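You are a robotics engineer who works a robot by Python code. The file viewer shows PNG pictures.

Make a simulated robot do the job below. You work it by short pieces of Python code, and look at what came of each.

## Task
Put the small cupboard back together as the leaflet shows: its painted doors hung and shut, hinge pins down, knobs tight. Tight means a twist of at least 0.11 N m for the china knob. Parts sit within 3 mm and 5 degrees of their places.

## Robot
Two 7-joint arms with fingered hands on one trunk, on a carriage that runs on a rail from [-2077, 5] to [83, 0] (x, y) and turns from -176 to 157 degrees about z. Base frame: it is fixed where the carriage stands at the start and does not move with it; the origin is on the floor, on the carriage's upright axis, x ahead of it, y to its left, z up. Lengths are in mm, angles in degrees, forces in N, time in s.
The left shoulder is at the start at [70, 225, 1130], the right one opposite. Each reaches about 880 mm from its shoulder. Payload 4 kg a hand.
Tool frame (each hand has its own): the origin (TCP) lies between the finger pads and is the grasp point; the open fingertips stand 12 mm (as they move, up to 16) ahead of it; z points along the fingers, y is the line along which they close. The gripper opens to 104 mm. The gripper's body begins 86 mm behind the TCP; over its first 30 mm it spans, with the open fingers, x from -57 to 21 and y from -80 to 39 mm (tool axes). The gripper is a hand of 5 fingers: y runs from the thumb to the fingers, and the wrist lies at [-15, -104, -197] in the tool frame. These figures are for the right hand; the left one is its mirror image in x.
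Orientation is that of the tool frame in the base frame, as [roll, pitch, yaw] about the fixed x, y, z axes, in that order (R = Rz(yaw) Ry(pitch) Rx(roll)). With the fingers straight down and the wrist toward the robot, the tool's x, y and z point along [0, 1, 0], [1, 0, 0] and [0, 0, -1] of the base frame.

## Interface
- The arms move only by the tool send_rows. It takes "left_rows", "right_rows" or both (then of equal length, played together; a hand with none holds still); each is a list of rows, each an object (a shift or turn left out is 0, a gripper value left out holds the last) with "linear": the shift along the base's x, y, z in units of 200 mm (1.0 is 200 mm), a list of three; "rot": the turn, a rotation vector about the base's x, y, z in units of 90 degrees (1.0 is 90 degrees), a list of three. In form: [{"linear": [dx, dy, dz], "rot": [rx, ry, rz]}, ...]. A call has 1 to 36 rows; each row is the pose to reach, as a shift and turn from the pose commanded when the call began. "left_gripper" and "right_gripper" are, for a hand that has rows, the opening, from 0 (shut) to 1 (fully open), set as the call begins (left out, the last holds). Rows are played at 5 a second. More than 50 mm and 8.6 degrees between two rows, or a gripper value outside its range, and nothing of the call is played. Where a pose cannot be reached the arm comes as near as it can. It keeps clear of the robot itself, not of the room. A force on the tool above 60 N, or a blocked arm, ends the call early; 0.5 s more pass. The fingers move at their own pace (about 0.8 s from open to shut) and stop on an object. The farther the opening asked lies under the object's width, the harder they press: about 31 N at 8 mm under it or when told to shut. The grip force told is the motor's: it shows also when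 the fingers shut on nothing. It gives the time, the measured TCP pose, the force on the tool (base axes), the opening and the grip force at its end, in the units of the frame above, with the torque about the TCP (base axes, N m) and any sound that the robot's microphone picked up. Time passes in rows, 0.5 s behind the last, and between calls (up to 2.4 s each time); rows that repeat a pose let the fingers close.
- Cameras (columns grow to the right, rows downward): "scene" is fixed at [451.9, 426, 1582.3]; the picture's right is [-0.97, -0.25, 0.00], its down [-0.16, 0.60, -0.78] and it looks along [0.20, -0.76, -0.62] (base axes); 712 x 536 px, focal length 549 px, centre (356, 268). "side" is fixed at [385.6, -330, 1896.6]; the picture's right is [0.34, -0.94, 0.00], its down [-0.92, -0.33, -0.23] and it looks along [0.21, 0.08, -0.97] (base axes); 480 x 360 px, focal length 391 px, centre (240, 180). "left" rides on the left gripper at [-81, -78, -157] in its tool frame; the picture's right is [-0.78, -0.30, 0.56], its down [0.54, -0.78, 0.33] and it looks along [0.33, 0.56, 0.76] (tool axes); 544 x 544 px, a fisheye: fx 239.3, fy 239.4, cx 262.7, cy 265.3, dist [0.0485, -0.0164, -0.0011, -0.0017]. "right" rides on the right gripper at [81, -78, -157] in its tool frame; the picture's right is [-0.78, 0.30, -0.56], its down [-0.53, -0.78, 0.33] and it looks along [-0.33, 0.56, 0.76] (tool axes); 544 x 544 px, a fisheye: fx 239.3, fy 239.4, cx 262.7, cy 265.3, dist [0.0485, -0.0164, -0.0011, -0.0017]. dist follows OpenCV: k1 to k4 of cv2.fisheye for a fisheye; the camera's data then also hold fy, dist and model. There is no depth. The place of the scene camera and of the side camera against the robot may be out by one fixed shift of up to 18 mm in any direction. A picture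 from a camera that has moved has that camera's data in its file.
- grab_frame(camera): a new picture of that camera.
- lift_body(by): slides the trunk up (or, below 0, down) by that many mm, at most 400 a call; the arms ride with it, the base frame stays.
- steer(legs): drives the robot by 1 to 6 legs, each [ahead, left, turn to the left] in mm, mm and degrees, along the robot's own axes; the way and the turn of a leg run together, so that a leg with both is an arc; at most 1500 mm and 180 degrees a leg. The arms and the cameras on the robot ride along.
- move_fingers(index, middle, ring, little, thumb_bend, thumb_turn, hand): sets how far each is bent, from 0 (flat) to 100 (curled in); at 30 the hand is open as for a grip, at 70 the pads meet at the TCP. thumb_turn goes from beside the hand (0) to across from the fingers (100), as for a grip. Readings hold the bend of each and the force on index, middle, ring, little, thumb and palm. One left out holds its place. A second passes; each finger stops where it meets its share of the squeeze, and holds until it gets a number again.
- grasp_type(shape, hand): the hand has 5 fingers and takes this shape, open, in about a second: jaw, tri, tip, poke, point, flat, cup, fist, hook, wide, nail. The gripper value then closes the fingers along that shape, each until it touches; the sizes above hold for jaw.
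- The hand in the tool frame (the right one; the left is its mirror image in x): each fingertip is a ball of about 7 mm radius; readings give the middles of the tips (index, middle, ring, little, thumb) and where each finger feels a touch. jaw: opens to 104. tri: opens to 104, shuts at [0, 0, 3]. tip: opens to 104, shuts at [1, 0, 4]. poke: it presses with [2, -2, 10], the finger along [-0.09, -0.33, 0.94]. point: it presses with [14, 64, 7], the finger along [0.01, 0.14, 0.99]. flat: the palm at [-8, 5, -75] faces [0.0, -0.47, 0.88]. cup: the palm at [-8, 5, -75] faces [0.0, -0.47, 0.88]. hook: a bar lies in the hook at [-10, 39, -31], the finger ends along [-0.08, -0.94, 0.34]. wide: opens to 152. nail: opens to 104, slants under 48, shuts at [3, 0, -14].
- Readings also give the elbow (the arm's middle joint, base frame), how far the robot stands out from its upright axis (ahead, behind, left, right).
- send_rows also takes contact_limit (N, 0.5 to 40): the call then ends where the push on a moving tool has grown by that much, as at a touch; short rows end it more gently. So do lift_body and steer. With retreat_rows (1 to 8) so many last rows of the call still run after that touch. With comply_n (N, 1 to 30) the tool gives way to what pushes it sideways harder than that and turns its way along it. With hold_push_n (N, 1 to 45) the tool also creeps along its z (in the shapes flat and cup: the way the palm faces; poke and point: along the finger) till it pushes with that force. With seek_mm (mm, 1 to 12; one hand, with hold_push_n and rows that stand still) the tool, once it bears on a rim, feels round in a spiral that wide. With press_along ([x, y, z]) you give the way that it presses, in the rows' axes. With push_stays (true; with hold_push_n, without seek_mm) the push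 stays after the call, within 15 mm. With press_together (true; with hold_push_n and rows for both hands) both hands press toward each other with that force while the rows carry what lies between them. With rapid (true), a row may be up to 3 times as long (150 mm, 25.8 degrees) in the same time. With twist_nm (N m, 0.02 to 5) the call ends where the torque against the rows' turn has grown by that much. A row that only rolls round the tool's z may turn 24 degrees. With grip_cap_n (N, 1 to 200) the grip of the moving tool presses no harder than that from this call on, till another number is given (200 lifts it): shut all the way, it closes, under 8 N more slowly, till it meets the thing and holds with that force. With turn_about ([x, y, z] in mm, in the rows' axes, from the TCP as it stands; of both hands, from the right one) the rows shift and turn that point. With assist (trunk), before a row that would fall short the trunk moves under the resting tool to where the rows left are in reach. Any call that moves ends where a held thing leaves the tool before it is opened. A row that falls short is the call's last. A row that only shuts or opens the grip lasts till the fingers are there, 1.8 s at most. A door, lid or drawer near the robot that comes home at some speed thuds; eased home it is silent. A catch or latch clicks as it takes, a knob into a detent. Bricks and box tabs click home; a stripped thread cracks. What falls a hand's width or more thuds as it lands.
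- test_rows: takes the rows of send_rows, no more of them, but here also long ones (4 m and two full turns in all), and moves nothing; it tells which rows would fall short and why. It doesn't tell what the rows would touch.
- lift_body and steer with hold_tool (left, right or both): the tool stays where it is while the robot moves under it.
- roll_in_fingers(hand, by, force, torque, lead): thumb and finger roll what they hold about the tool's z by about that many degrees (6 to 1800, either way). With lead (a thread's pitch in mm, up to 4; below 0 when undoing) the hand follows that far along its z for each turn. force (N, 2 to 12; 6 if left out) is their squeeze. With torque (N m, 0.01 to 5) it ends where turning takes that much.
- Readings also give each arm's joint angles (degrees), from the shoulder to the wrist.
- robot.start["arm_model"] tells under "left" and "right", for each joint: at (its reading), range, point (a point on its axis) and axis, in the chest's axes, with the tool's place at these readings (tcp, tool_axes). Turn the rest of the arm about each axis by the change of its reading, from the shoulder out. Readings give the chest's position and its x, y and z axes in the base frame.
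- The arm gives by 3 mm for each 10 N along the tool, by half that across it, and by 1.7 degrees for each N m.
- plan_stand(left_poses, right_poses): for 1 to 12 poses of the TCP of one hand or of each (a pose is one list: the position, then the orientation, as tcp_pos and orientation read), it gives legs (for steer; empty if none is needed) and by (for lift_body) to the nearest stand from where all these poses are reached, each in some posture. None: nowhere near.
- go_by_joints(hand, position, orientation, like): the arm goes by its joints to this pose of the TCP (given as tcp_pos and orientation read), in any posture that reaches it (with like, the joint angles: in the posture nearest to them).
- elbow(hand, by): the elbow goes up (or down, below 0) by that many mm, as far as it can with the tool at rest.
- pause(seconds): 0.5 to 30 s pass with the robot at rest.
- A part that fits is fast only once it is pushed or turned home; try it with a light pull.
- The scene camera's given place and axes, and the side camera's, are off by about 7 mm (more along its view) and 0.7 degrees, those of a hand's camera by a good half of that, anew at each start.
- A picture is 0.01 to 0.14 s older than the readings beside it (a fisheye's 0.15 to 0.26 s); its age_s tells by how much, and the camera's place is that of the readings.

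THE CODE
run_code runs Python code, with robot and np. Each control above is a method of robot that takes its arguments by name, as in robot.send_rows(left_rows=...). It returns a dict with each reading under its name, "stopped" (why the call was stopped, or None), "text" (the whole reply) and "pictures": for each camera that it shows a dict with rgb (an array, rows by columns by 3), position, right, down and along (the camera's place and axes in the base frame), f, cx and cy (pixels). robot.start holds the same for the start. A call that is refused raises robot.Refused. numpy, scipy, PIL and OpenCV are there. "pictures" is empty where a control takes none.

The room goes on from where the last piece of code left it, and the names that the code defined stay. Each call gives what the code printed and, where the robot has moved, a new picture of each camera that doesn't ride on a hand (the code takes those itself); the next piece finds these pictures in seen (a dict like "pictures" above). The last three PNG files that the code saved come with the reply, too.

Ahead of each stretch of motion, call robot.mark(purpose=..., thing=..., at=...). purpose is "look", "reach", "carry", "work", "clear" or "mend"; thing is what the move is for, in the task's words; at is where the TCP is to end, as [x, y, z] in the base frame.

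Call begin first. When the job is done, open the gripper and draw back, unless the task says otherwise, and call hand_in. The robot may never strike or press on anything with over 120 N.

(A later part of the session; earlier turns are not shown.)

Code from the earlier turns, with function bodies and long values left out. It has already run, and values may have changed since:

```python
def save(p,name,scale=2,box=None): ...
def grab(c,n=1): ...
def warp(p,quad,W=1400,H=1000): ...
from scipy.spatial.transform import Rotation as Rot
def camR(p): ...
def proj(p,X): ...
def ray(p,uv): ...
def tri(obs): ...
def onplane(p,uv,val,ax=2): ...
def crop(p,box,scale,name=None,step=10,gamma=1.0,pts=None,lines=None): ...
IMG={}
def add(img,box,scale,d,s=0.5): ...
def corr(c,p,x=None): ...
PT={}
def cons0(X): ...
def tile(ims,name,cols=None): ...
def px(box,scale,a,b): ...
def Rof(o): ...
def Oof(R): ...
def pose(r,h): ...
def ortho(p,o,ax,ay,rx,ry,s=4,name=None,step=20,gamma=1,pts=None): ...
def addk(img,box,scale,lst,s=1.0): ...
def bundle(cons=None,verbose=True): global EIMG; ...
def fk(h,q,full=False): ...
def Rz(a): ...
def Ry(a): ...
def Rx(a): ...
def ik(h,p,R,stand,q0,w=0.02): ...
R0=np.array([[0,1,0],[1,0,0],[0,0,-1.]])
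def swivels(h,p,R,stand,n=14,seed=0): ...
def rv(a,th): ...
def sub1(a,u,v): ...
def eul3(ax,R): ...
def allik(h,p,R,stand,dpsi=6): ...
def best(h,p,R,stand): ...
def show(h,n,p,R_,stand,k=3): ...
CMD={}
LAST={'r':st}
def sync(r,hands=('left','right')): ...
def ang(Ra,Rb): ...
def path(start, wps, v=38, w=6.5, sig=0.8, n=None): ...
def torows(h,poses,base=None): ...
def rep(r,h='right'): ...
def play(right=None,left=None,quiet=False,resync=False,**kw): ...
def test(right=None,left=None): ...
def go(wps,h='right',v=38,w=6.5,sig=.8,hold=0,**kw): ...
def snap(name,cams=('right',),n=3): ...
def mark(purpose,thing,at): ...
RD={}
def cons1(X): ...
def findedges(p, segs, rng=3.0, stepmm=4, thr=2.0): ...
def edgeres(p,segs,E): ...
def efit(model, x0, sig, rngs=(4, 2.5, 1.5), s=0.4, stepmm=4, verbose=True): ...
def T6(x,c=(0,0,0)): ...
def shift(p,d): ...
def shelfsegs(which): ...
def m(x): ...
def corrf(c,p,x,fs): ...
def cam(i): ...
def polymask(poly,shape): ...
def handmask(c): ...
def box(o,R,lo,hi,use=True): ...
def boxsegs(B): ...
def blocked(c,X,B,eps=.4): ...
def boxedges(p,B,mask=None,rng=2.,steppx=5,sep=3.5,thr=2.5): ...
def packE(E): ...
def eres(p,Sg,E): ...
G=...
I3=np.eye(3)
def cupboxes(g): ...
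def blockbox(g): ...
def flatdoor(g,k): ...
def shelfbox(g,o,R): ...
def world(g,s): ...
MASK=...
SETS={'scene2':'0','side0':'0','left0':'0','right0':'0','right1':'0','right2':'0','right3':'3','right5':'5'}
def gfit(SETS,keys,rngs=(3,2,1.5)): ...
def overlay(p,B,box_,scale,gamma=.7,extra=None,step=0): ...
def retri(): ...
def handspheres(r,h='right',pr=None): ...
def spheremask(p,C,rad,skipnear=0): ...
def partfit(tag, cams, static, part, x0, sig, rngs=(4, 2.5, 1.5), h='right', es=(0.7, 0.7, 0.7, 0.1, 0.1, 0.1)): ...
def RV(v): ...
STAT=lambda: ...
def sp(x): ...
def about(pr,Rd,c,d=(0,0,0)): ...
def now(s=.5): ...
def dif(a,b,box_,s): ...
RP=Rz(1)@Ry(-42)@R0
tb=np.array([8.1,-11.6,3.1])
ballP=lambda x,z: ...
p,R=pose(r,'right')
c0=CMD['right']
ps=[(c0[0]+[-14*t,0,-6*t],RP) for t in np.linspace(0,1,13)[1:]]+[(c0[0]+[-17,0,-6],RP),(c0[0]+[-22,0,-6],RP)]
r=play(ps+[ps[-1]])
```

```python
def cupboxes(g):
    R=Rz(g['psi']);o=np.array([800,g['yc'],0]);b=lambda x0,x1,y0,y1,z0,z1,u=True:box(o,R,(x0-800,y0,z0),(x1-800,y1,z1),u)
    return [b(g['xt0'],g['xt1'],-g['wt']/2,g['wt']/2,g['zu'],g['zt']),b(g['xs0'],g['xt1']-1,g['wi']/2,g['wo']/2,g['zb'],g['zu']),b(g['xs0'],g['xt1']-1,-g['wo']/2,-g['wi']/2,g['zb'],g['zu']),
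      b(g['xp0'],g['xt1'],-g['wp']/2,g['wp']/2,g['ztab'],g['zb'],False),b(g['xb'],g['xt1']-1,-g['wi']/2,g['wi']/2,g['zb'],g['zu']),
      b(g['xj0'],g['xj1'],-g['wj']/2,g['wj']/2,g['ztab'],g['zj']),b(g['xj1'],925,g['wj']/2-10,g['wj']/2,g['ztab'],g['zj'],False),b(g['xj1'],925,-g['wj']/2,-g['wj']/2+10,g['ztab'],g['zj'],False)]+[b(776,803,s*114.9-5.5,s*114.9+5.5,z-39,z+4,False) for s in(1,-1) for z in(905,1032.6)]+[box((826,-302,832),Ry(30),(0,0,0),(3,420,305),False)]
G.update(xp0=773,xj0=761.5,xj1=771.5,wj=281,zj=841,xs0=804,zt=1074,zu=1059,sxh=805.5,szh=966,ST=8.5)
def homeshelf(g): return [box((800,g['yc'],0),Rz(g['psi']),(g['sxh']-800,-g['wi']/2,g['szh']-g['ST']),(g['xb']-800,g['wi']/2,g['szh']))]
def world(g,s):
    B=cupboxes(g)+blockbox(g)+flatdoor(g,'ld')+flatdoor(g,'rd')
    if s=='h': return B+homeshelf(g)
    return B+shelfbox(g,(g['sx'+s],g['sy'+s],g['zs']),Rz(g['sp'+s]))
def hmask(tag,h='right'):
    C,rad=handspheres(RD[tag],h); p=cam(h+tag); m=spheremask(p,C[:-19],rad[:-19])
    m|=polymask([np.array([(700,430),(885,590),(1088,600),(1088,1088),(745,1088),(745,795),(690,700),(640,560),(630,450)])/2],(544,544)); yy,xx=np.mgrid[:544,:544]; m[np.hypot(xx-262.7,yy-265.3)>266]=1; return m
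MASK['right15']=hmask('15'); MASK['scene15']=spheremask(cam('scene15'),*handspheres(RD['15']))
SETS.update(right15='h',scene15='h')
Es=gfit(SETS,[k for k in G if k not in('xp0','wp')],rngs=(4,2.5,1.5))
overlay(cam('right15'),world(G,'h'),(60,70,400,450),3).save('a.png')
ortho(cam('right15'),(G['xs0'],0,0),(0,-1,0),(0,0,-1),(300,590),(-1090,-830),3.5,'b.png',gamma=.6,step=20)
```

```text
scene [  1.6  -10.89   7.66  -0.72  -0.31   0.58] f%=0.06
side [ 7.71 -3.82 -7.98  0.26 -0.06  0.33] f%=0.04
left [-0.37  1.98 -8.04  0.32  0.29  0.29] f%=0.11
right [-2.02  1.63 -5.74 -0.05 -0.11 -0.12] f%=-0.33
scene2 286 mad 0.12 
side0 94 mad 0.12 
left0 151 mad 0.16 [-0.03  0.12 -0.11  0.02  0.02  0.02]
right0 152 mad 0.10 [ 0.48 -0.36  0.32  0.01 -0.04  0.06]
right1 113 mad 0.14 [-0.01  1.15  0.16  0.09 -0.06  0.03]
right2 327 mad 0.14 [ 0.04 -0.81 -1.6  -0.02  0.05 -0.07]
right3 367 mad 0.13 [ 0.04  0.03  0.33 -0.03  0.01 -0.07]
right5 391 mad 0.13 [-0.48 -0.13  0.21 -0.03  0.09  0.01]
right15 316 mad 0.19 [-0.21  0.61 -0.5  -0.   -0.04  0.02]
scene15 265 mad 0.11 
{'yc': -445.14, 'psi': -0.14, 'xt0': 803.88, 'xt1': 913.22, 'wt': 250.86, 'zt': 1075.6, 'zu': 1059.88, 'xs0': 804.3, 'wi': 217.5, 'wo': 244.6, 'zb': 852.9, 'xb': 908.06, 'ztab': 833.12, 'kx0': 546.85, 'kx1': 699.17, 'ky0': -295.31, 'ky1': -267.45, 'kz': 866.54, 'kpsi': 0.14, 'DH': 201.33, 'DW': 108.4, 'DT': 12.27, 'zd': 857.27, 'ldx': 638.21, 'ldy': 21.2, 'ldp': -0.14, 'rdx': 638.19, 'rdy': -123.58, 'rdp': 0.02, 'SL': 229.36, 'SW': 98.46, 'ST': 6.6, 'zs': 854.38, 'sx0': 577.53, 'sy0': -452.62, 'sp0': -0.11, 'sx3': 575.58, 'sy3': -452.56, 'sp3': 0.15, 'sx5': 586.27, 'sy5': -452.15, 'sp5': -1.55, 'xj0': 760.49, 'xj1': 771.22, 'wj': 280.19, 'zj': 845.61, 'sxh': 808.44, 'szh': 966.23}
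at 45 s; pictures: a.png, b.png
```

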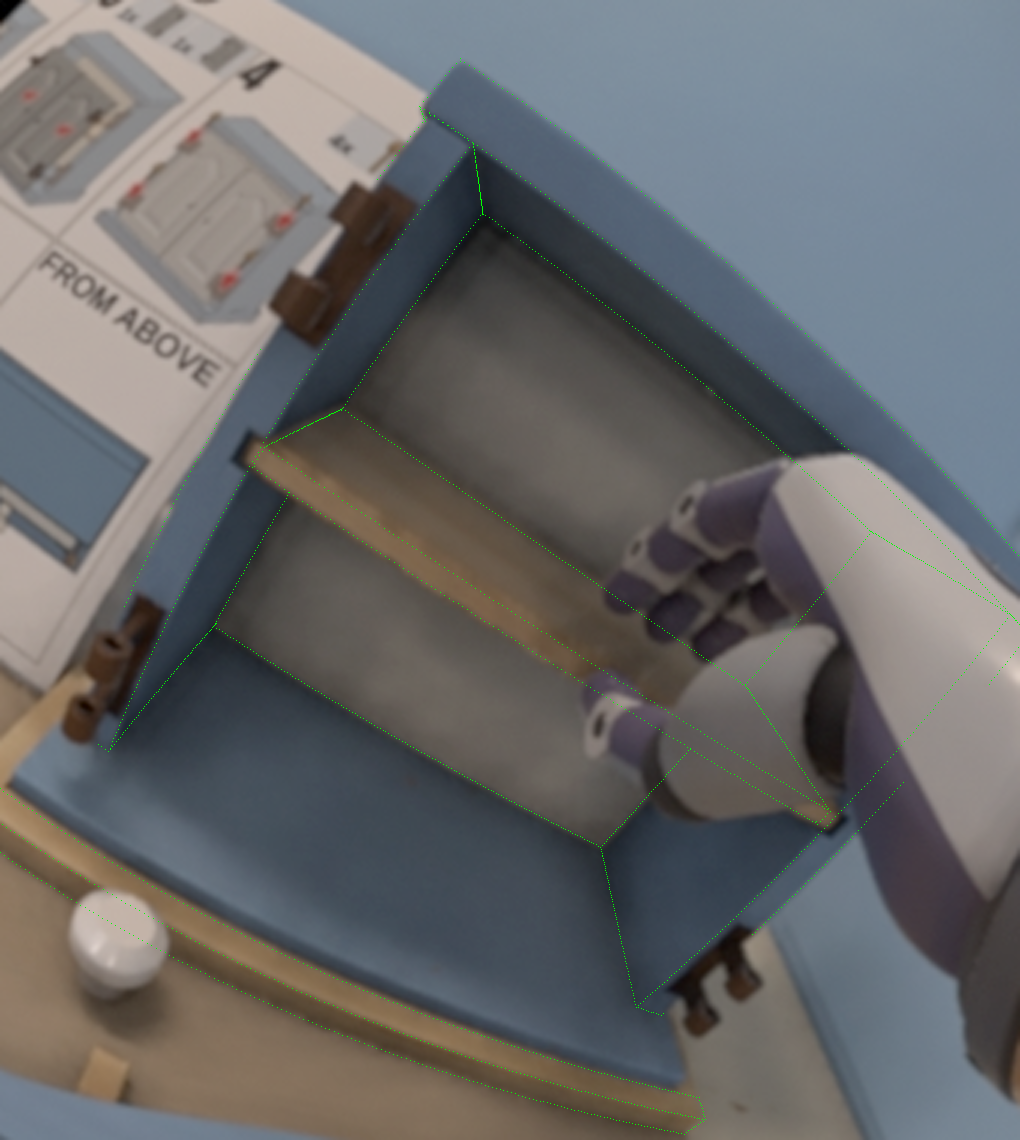

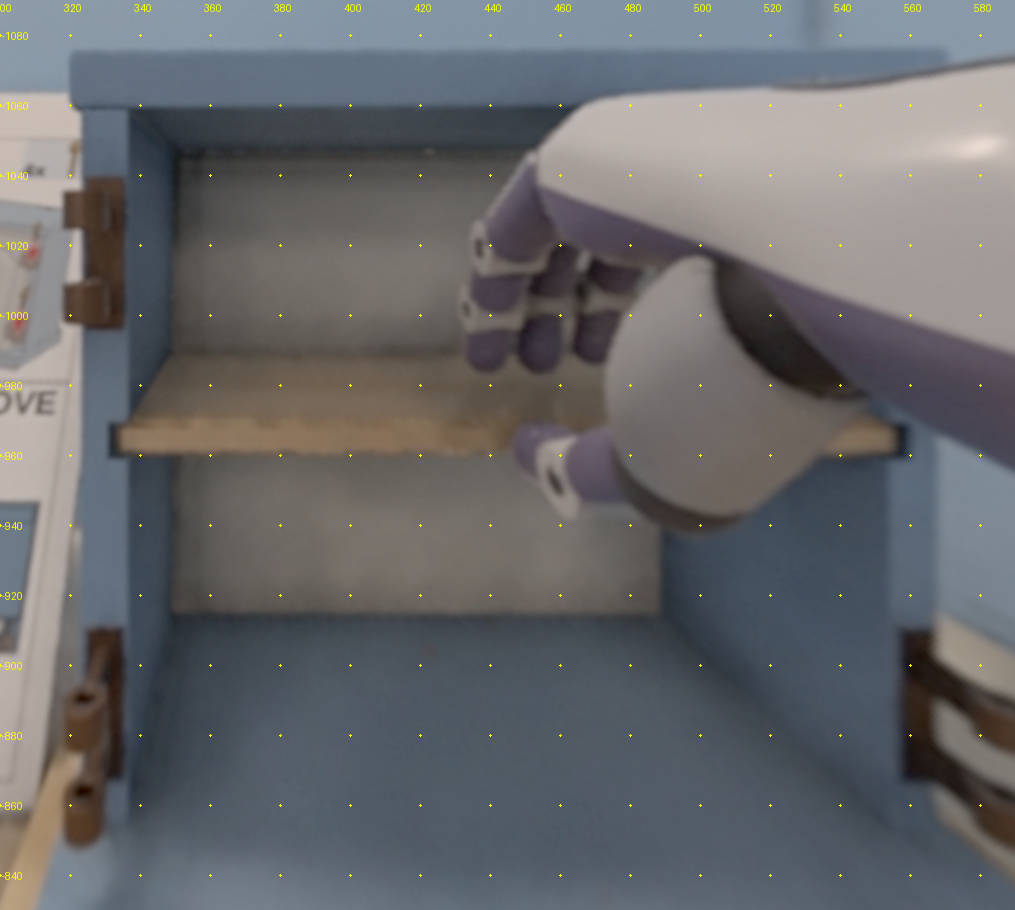

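```python
def blend(r,h='right',k=.4):
    p,R=pose(r,h); c=CMD[h]; CMD[h]=(c[0]+k*(p-c[0]),Rot.from_rotvec(k*Rot.from_matrix(R@c[1].T).as_rotvec()).as_matrix()@c[1])
CMD['right']=(CMD['right'][0]+[.3,-.2,-.7],RV([.1,-.55,.05])@CMD['right'][1])
RDp=Rz(101)@Ry(-.5)@R0
pk=np.array([G['rdx']-8,G['rdy']+1.5,852])
ps=path(CMD['right'],[((725,-450,972),RP,25),((650,-290,965),Rz(55)@Ry(-18)@R0),((632,-140,925),RDp),(pk+[0,0,38],RDp,18)],w=7.5)
t=test(ps)
```

```text
22 rows: every row is in reach
right fingertips at the last pose, as now bent (base frame): [[617.0, -85.0, 886.0], [634.0, -83.0, 886.0], [651.0, -78.0, 890.0], [664.0, -75.0, 902.0], [627.0, -121.0, 892.0]]
at 45 s; pictures: scene, side
```

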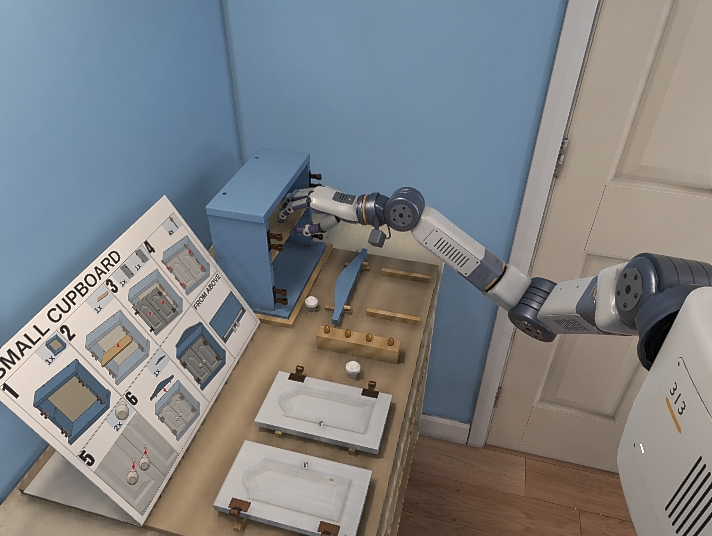

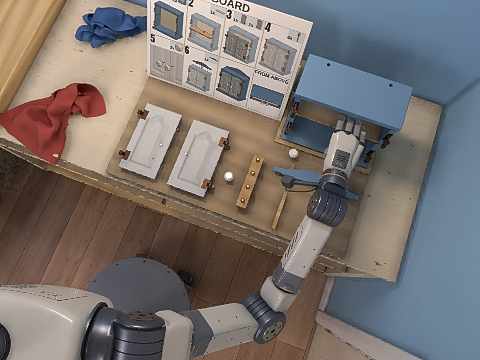

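```python
mark('reach','right door',pk)
r=play(ps,right_gripper=0.84); blend(r)
snap('16',('right','scene','side')); RD['16']=r
def camtcp(tag,h='right'):
    R=CMD[h][1]; return IMG[h+tag][1]['position']-R@[81 if h=='right' else -81,-78,-157]
print(camtcp('16'))
def fd(x): return [box((x[0],x[1],G['zd']),Rz(x[2]),(-G['DH']/2,-G['DW']/2,-G['DT']),(G['DH']/2,G['DW']/2,0))]
x=partfit('16',('right','scene'),STAT()+flatdoor(G,'ld'),fd,[G['rdx'],G['rdy'],0],[.3,.3,.2],es=(1.5,1.5,1.5,.2,.2,.2))
print('camera shift, world',cam('right16')['position']-corr('right',IMG['right16'][1])['position'])
overlay(cam('right16'),world(G,'h'),(20,60,420,500),2.2).save('a.png')
```

```text
t=49.5 right stopped: None tcp [ 630.5 -122.7  889. ] cmd [ 630.2 -122.1  890. ] rot err [0.1 0.  0. ] F [-0.5, -0.7, -0.1] M [0.03, -0.01, 0.01] w 127.0 gf 0.1
   q [42.8, 44.9, -27.6, 96.8, 91.1, -94.2, -53.5] elbow [424.4, -393.1, 961.3] ff [0.0, 0.0, 0.1, 0.0, 0.0, 0.0] tips [[5.6, 71.4, -4.5], [-11.5, 71.3, -3.0], [-27.7, 71.4, -6.7], [-43.2, 65.9, -26.0], [0.7, -71.1, -5.0]]
    right joints allow a turn about the tool's z of: [120.0, -130.0]
[ 628.75 -121.83  889.04]
  right16 part 63 mad 0.21 static 203 mad 0.20
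  scene16 part 112 mad 0.10 static 329 mad 0.10
  x [ 638.2  -123.47   -0.03] sd [0.12 0.09 0.08] cam [ 1.65 -0.19 -2.68  0.12  0.12  0.33]
camera shift, world [ 0.44 -0.81  3.02]
at 50 s; pictures: scene, side, a.png
```

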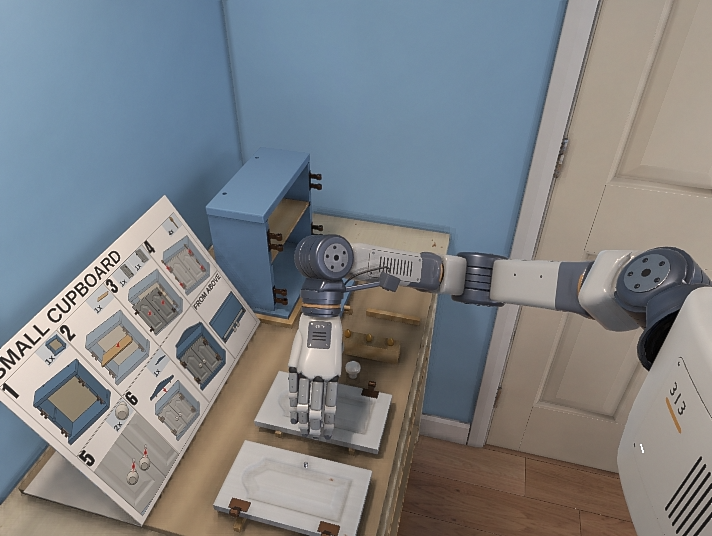

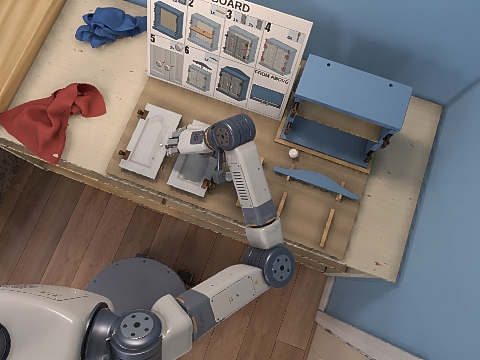

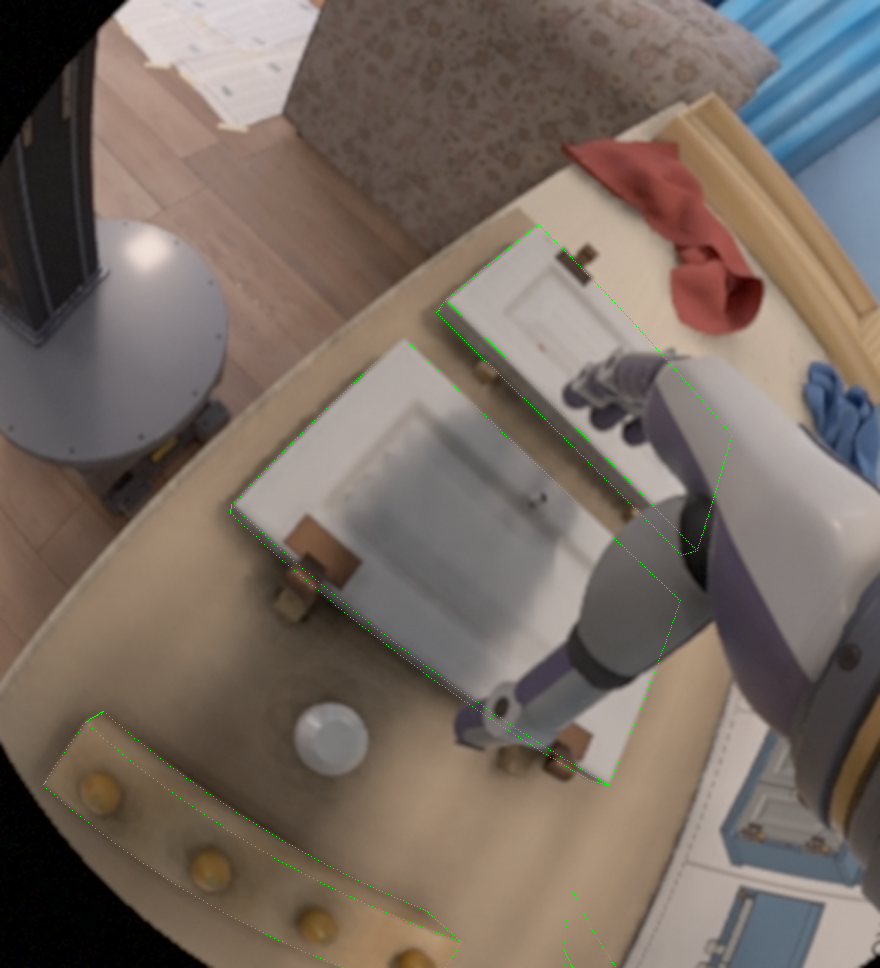

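```python
MASK['right16']=hmask('16'); SETS.update(right16='h')
Es=gfit(SETS,[k for k in G if k not in('xp0','wp')],rngs=(2,1.5))
print('camera shift, world',cam('right16')['position']-corr('right',IMG['right16'][1])['position'])
retri()
for k in ['LU1','LU2','LL1','LL2','RU1','RL1','hL','hR','p1','p2','p3','p4','kA','kB','LDs','RDs']: print(k,PT[k].round(1),end='; ')
c16=cam('right16'); zd=G['zd']
tile([ortho(c16,(0,0,zd),(0,-1,0),(-1,0,0),(60,200),(-750,-530),3.6,step=20),ortho(c16,(0,0,zd+8),(0,-1,0),(-1,0,0),(155,200),(-600,-550),12,step=5,gamma=.6)],'a.png')
```

```text
scene [  0.4  -10.68   8.34  -0.72  -0.42   0.62] f%=0.09
side [ 8.19 -7.14 -7.36  0.47  0.01  0.27] f%=0.08
left [-0.78  1.9  -8.21  0.36  0.19  0.2 ] f%=0.16
right [-0.86  1.48 -8.23  0.03  0.04 -0.05] f%=0.14
scene2 286 mad 0.12 
side0 92 mad 0.12 
left0 151 mad 0.17 [-0.06  0.12 -0.11  0.02  0.01  0.01]
right0 152 mad 0.08 [ 0.38 -0.5   0.16 -0.02 -0.02  0.02]
right1 113 mad 0.16 [-0.15  0.69  0.19  0.16 -0.04 -0.06]
right2 336 mad 0.14 [-0.28 -1.05 -1.26  0.01  0.06 -0.08]
right3 413 mad 0.13 [ 0.23  0.04  0.52 -0.04  0.03 -0.01]
right5 458 mad 0.16 [-0.16  0.08  0.39 -0.07  0.15  0.08]
right15 389 mad 0.20 [-0.9   1.23  0.01 -0.04 -0.06  0.  ]
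scene15 266 mad 0.10 
right16 219 mad 0.18 [ 0.71 -0.14 -1.13  0.09 -0.05  0.04]
{'yc': -444.64, 'psi': -0.11, 'xt0': 803.15, 'xt1': 912.17, 'wt': 250.17, 'zt': 1075.34, 'zu': 1059.75, 'xs0': 802.45, 'wi': 216.13, 'wo': 243.28, 'zb': 853.21, 'xb': 905.69, 'ztab': 834.19, 'kx0': 546.28, 'kx1': 698.55, 'ky0': -294.92, 'ky1': -267.18, 'kz': 866.88, 'kpsi': 0.03, 'DH': 199.94, 'DW': 108.39, 'DT': 12.16, 'zd': 857.69, 'ldx': 638.1, 'ldy': 21.01, 'ldp': -0.12, 'rdx': 637.76, 'rdy': -123.54, 'rdp': -0.1, 'SL': 228.57, 'SW': 98.12, 'ST': 6.55, 'zs': 856.13, 'sx0': 576.27, 'sy0': -452.12, 'sp0': -0.11, 'sx3': 574.38, 'sy3': -452.42, 'sp3': 0.18, 'sx5': 585.27, 'sy5': -452.29, 'sp5': -1.4, 'xj0': 758.62, 'xj1': 770.65, 'wj': 278.36, 'zj': 845.92, 'sxh': 807.2, 'szh': 965.92}
camera shift, world [ 0.16 -0.3   1.3 ]
LU1 [ 781.4 -329.3 1034.6]; LU2 [ 780.5 -329.1 1011.9]; LL1 [ 781.  -329.1  907. ]; LL2 [ 780.7 -329.1  883.4]; RU1 [ 780.1 -558.4 1034.3]; RL1 [ 781.4 -558.3  906.8]; hL [ 898.5 -369.3 1076.7]; hR [ 898.5 -519.1 1076.3]; p1 [ 682.9 -281.5  873.5]; p2 [ 642.5 -281.6  873.8]; p3 [ 602.6 -281.2  873.6]; p4 [ 562.5 -281.2  874. ]; kA [ 616.4 -221.2  855.1]; kB [ 740.5 -367.2  855.6]; LDs [632.8 -13.9 867.3]; RDs [632.5 -88.7 866.6];
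at 50 s; pictures: a.png
```

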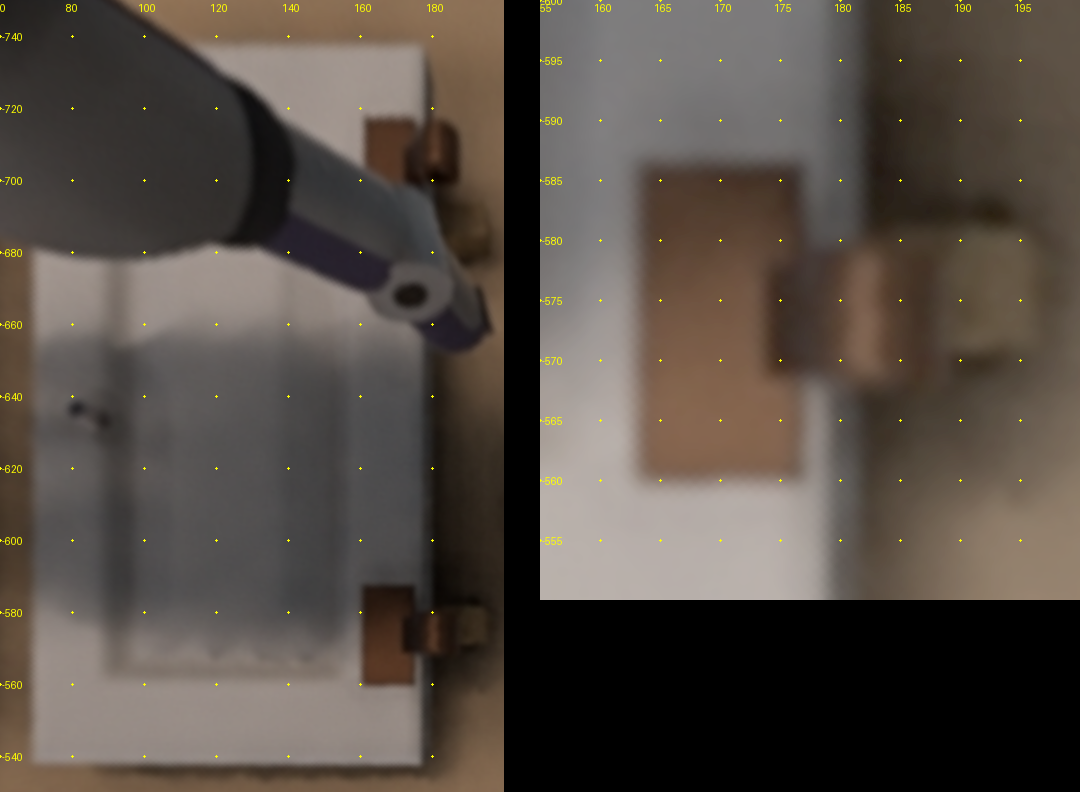

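```python
c15=cam('right15'); c2=cam('right2')
tile([ortho(c15,(781,0,0),(0,-1,0),(0,0,-1),(318,342),(-1040,-995),14,gamma=.6,step=5),ortho(c2,(781,0,0),(0,-1,0),(0,0,-1),(545,569),(-1040,-995),14,gamma=.6,step=5),
      ortho(c15,(781,0,0),(0,-1,0),(0,0,-1),(318,342),(-912,-867),14,gamma=.6,step=5),ortho(cam('right10'),(781,0,0),(0,-1,0),(0,0,-1),(318,342),(-1040,-995),14,gamma=.6,step=5)],'a.png')
pk=np.array([G['rdx']-8,G['rdy']+1.5,852.4])
go([(pk+[0,0,14],RDp)],v=14,quiet=True)
r=go([(pk,RDp)],v=5,sig=0,contact_limit=4)
if not r['stopped']:
    r=robot.move_fingers(middle=40,ring=42,thumb_bend=50,hand='right'); rep(r); print(r['right_bend'])
snap('17',('right','scene','side')); RD['17']=r
crop(cam('right17'),(60,120,380,480),2,'b.png',step=0)
```

```text
t=51.8 right stopped: None tcp [ 631.2 -121.5  852.2] cmd [ 629.8 -122.   852.4] rot err [ 0.1  0.  -0.1] F [0.3, 0.0, 0.2] M [0.01, 0.02, 0.02] w 127.0 gf 0.0
   q [39.1, 44.6, -28.4, 95.5, 89.1, -91.0, -56.9] elbow [413.6, -397.5, 945.3] ff [0.0, 0.1, 0.0, 0.0, 0.1, 0.0] tips [[5.6, 71.4, -4.5], [-11.5, 71.3, -3.0], [-27.7, 71.4, -6.7], [-42.4, 66.7, -26.6], [0.7, -71.1, -5.0]]
    right joints allow a turn about the tool's z of: [130.0, -130.0]
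t=52.7 right stopped: None tcp [ 629.8 -121.7  852.6] cmd [ 629.8 -122.   852.4] rot err [ 0.3 -0.1 -0.2] F [-0.8, 1.5, 0.5] M [0.18, 0.05, 0.0] w 117.1 gf 12.4
   q [39.0, 44.6, -28.2, 95.6, 89.3, -90.9, -57.0] elbow [413.6, -397.5, 945.3] ff [0.1, 4.9, 7.4, 0.0, 11.8, 0.0] tips [[5.6, 71.4, -4.5], [-11.0, 59.9, 0.8], [-28.0, 56.7, -1.8], [-42.4, 66.7, -26.6], [-10.8, -59.5, -0.5]]
    right_touch: [-, [-10.5, 54.9, 0.8], [-28.3, 51.8, -1.2], -, [-10.1, -53.7, -8.9]]
[23.0, 30.0, 33.0, 16.0, 16.0, 100.0]
at 53 s; pictures: scene, side, a.png, b.png
```

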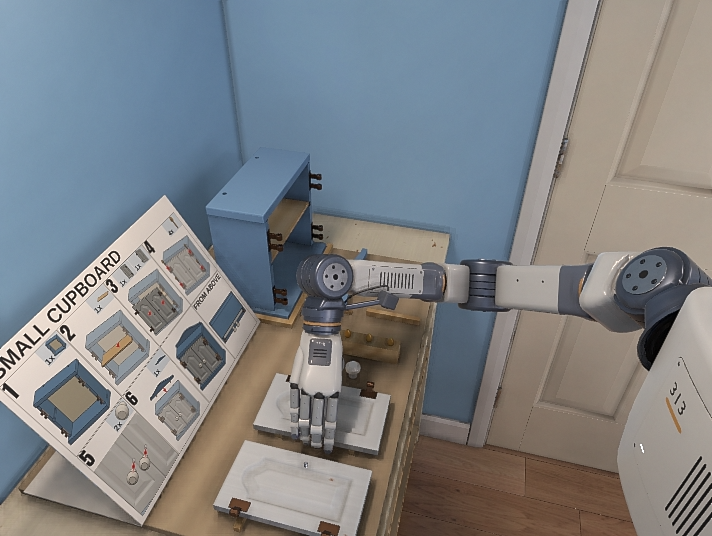

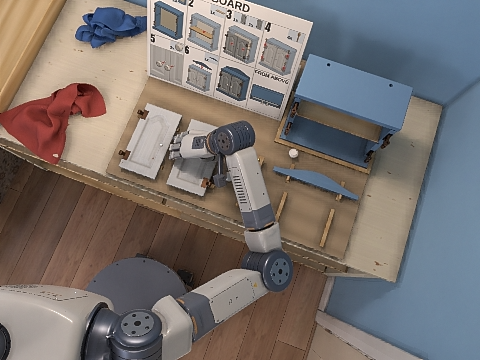

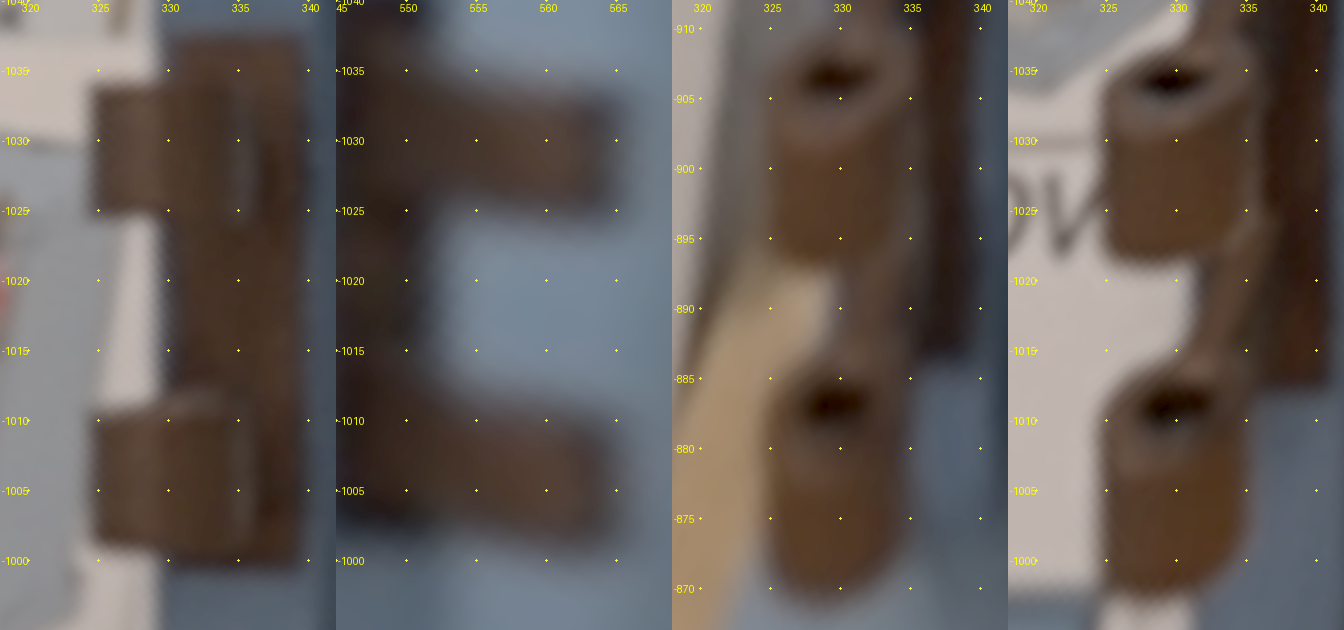

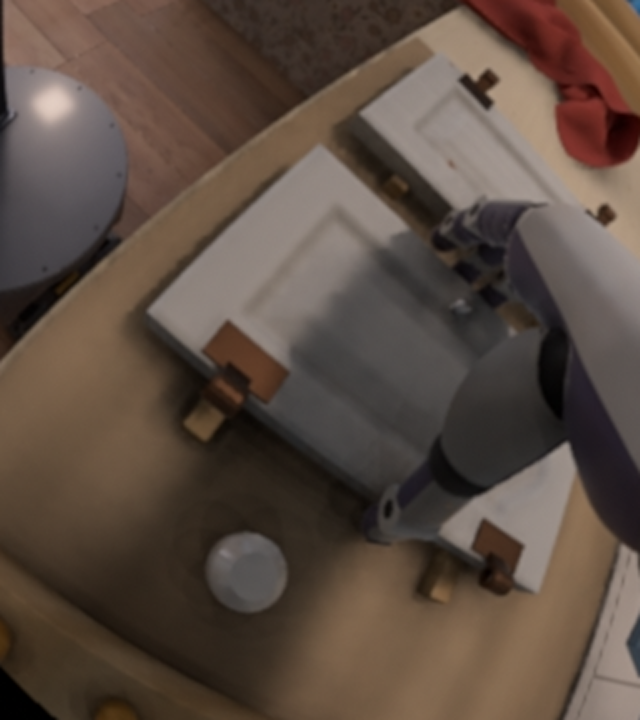

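```python
def doorbox(x,Rb=I3):   # origin: middle of the face; local x to the top, y to the left, z out of the face
    return [box(x[:3],RV(x[3:6])@Rb,(-G['DH']/2,-G['DW']/2,-G['DT']),(G['DH']/2,G['DW']/2,0))]
x=partfit('17',('right','scene','side'),STAT()+flatdoor(G,'ld'),doorbox,[G['rdx']+2,G['rdy']+3,G['zd']+1,-1,0,0],[4,4,4,3,3,3],rngs=(7,4,2,1.5))
B=doorbox(x)+STAT()+flatdoor(G,'ld')
tile([overlay(cam('right17'),B,(110,160,370,440),2.4),overlay(cam('scene17'),B,(245,360,400,470),5)],'a.png')
```

```text
right17 part 143 mad 0.11 static 153 mad 0.20
  scene17 part 91 mad 0.10 static 353 mad 0.10
  side17 part 18 mad 0.10 static 96 mad 0.10
  x [ 638.52 -119.12  858.51   -0.6     0.24    1.17] sd [0.13 0.1  0.16 0.16 0.11 0.06] cam [-1.13  0.61  0.57  0.34  0.01  0.08]
at 53 s; pictures: a.png
```

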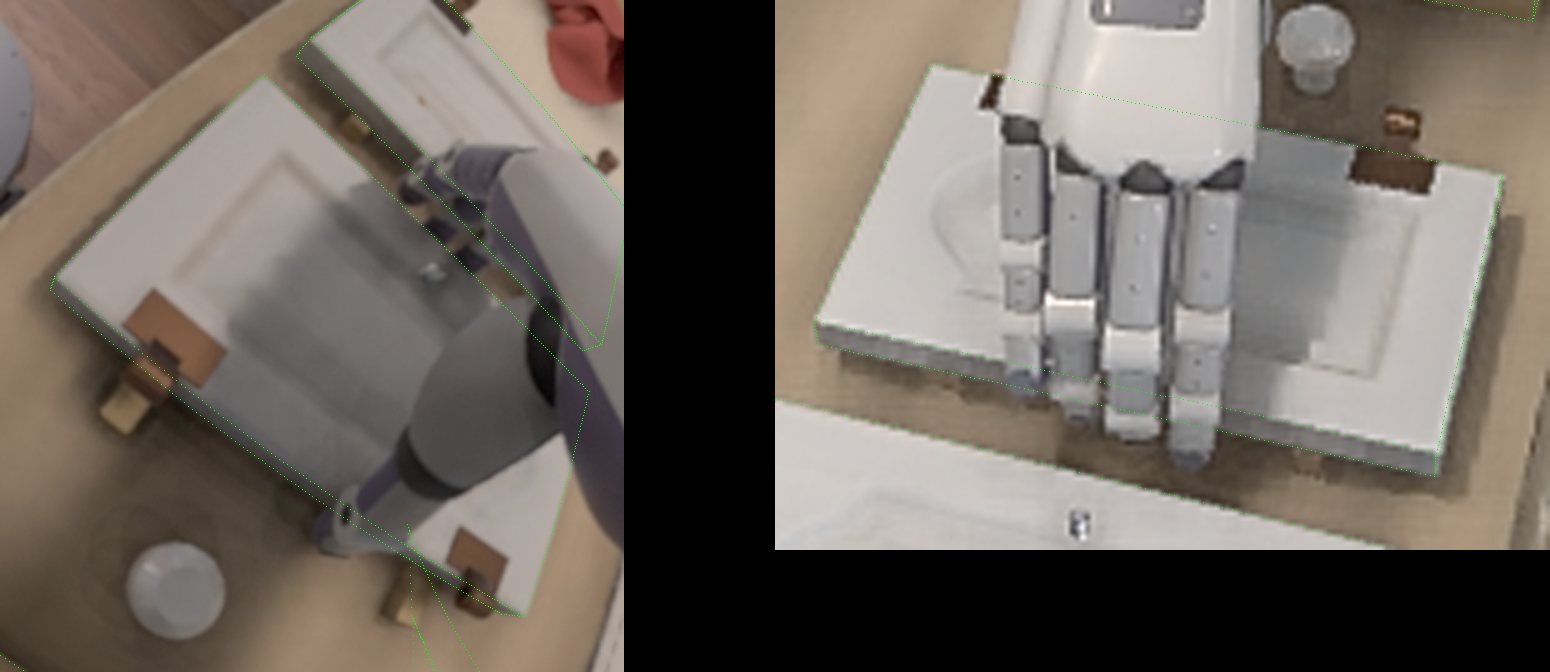

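```python
blend(RD['17'],k=.3)
def relpose(x,Rb=I3,off=(0,0,.6)):
    p,R=CMD['right']; return R.T@(np.array(x[:3])-p-off),R.T@RV(x[3:6])@Rb
REL=relpose(x); print(REL)
def tool4(pd,Rd,rel=None):
    t,Rr=rel or REL; R=Rd@Rr.T; return np.array(pd,float)-R@t,R
RUP=Rz(G['psi'])@Ry(-90)
mark('carry','right door',tool4((789,-498.6,954),RUP)[0])
c0=CMD['right']
r=go([(c0[0]+[0,0,4],None,3),(c0[0]+[0,0,16],None,6)],hold=2)
ps=path(CMD['right'],[tool4((640,-135,935),Ry(-12))+(22,),tool4((660,-290,1000),Ry(-62)),tool4((700,-450,990),RUP),tool4((735,-495.5,972),RUP)+(18,),tool4((760,-495.5,957),RUP)+(10,)],v=32,w=6)
t=robot.test_rows(right_rows=torows('right',ps)); print(len(ps),t['text'])
```

```text
(array([-9.13,  1.16, -5.43]), array([[-0.99, -0.17, -0.01],
       [-0.17,  0.99,  0.02],
       [ 0.  ,  0.02, -1.  ]]))
t=54.4 right stopped: None tcp [ 630.2 -121.2  868.3] cmd [ 629.8 -121.9  868.5] rot err [-0.1 -0.1  0.1] F [0.2, -0.6, -1.5] M [-0.01, 0.02, 0.02] w 117.3 gf 12.0
   q [40.7, 44.7, -28.0, 96.2, 89.9, -92.4, -55.3] elbow [420.5, -395.1, 951.5] ff [0.0, 5.0, 7.1, 0.1, 12.1, 0.1] tips [[5.6, 71.4, -4.5], [-11.5, 58.3, 1.5], [-27.7, 55.4, -1.4], [-42.4, 66.7, -26.6], [-10.9, -60.7, -0.4]]
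    right_touch: [-, [-10.6, 54.2, 2.6], [-27.6, 52.5, -0.8], -, [-11.2, -55.3, -8.2]] | right joints allow a turn about the tool's z of: [200.0, -130.0]
25 every row is in reach
right fingertips at the last pose, as now bent (base frame): [[761.0, -429.0, 930.0], [767.0, -438.0, 949.0], [764.0, -438.0, 966.0], [737.0, -425.0, 979.0], [766.0, -556.0, 971.0]]
at 54 s; pictures: scene, side
```

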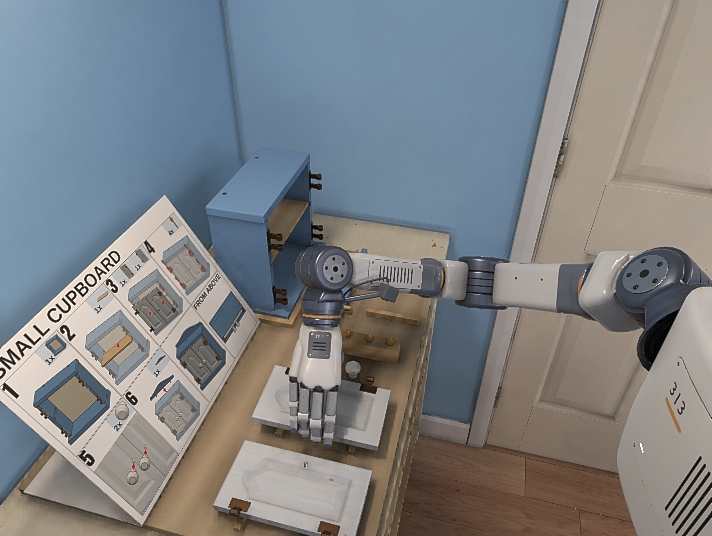

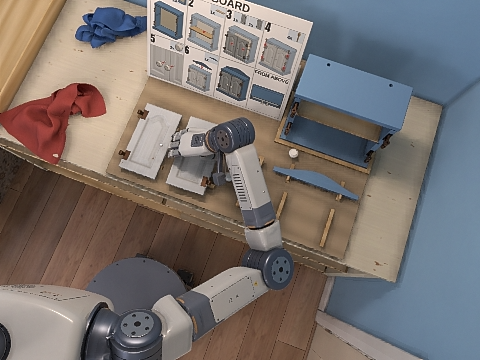

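```python
OBST={}
def ab(lo,hi): return box((0,0,0),I3,lo,hi,False)
def obstacles():
    O={'cup%d'%k:b for k,b in enumerate(cupboxes(G))}
    O.update(table=ab((510,-745,0),(1050,900,G['ztab'])),wall=ab((-2000,-900,0),(1100,-745,2500)),block=blockbox(G)[0],battens=ab((520,-530,830),(635,-378,849)))
    O.update(OBST); return O
OBST.update(pins=ab((555,-289,866),(690,-274,883)),kA=ab((601,-236,833),(631,-206,864)),kB=ab((725,-382,833),(755,-352,864)),crest=ab((662,-575,833),(714,-330,855)),ld=ab((537,-34,833),(739,88,872)))
def bdist(X,b):
    o,R,lo,hi,u=b; a=(X-o)@R; d=np.maximum(lo-a,a-hi); return np.linalg.norm(np.maximum(d,0),axis=1)+np.minimum(d.max(1),0)
def clear(ps,held=None,h='right',r=None,lim=12,skip=()):
    r=r or LAST['r']; O=obstacles(); out={}
    for k,(p,R) in enumerate(ps):
        C,rad=handspheres(r,h,(p,R)); C,rad=C[:-10],rad[:-10]
        for nm,X,rr in [('hand',C,rad)]+([('held',held@R.T+p,0)] if held is not None else []):
            for n,b in O.items():
                if n in skip: continue
                dd=bdist(X,b)-rr; d=dd.min()
                if d<lim and d<out.get((nm,n),(99,))[0]: out[(nm,n)]=(round(float(d),1),k,int(dd.argmin()))
    print(len(ps),'rows; near:',out)
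def doorpts(rel):
    g=np.array([[a,b,c] for a in np.linspace(-100,100,21) for b in np.linspace(-54,54,7) for c in(0,-12)]); return g@rel[1].T+rel[0]
clear(ps,doorpts(REL))
r=play(ps+[ps[-1]]); blend(r,k=.3)
snap('18',('right','scene','side')); RD['18']=r
def doornow(rel=None):
    t,Rr=rel or REL; p,R=CMD['right']; return p+R@t,R@Rr
def fitdoor(tag,extra=[],rngs=(5,3,2,1.5),guess=None,cams=('right','scene','side')):
    pd,Rd=guess or doornow(); x0=np.r_[pd,np.degrees(Rot.from_matrix(Rd@RUP.T).as_rotvec())]
    return partfit(tag,cams,STAT()+homeshelf(G)+extra,lambda x:doorbox(x,RUP),x0,[3,3,3,2,2,2],rngs=rngs)
x=fitdoor('18')
B=doorbox(x,RUP)+STAT()+homeshelf(G)
tile([overlay(cam('right18'),B,(0,100,420,544),1.9),overlay(cam('scene18'),B,(245,150,375,325),4.8)],'a.png')
```

```text
25 rows; near: {('held', 'cup3'): (3.9, 24, 5), ('held', 'cup10'): (5.9, 24, 15), ('held', 'cup11'): (5.9, 24, 197), ('held', 'cup5'): (11.1, 24, 0)}
t=59.9 right stopped: None tcp [ 766.1 -499.1  948. ] cmd [ 765.5 -498.1  948.2] rot err [-0.1  0.2 -0.1] F [0.5, -0.5, -2.5] M [0.04, -0.03, 0.0] w 117.1 gf 12.0
   q [9.6, 45.6, 36.7, 69.9, 106.4, -70.1, -168.1] elbow [304.2, -440.4, 904.7] ff [0.1, 4.8, 6.9, 0.0, 11.8, 0.1] tips [[5.6, 71.4, -4.5], [-11.5, 58.3, 1.5], [-27.7, 55.4, -1.4], [-42.4, 66.7, -26.6], [-10.5, -61.2, -0.9]]
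    right_touch: [-, [-9.3, 54.6, 2.1], [-26.7, 52.0, -1.3], -, [-11.0, -54.9, -6.4]] | right joints allow a turn about the tool's z of: [200.0, -10.0]
  right18 part 90 mad 0.12 static 179 mad 0.12
  scene18 part 54 mad 0.38 static 251 mad 0.30
  side18 part 29 mad 0.08 static 75 mad 0.10
  x [ 759.9  -495.94  954.3    -0.28   -1.33   -0.54] sd [0.24 0.16 0.35 0.1  0.15 0.23] cam [-0.89 -1.15  0.88 -0.09  0.08 -0.09]
at 60 s; pictures: scene, side, a.png
```

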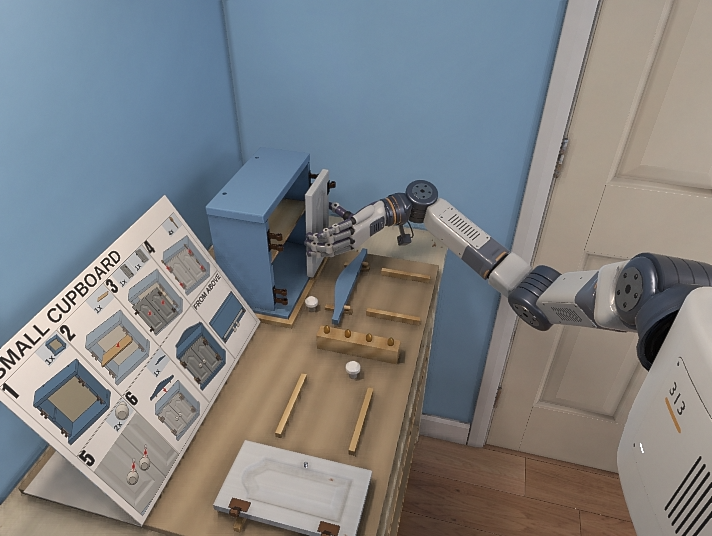

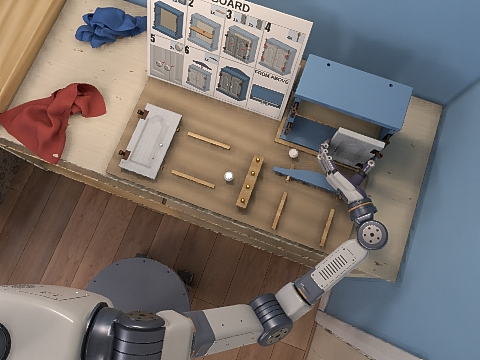

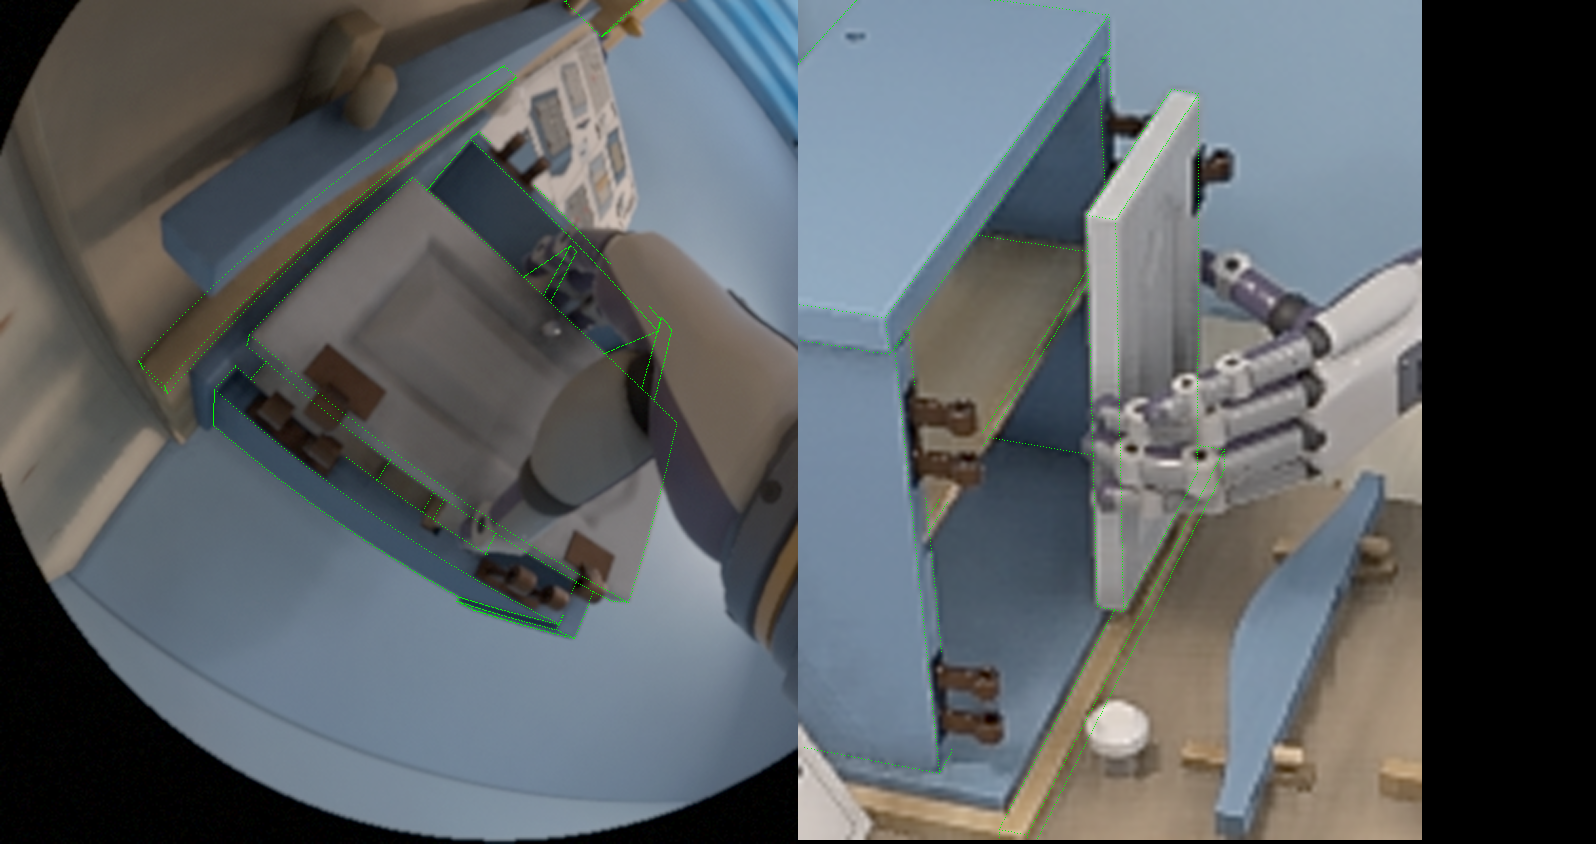

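```python
tile([dif('scene15','scene18',(195,140,345,335),3.2),dif('scene17','scene18',(0,300,150,495),3.2)],'b.png')
c=cam('right18')
tile([ortho(c,(0,-558.4,0),(1,0,0),(0,0,-1),(735,810),(-1045,-845),5,step=10,gamma=.6),ortho(c,(781,0,0),(0,-1,0),(0,0,-1),(520,595),(-1045,-845),5,step=10,gamma=.6),ortho(cam('scene18'),(0,-558.4,0),(1,0,0),(0,0,-1),(735,810),(-1045,-845),5,step=10,gamma=.6)],'a.png')
def campart(tag,x,Rb):
    c=cam('right'+tag); return camR(c)@(np.array(x[:3])-c['position']),camR(c)@RV(x[3:6])@Rb
print(campart('18',x,RUP)[0],campart('17',[638.52,-119.12,858.51,-.6,.24,1.17],I3)[0]); print(relpose(x,RUP)[0],REL[0])
```

```text
[  9.85  35.33 196.84] [ 10.87  35.62 196.48]
[-5.92  1.57 -5.72] [-9.13  1.16 -5.43]
at 60 s; pictures: b.png, a.png
```

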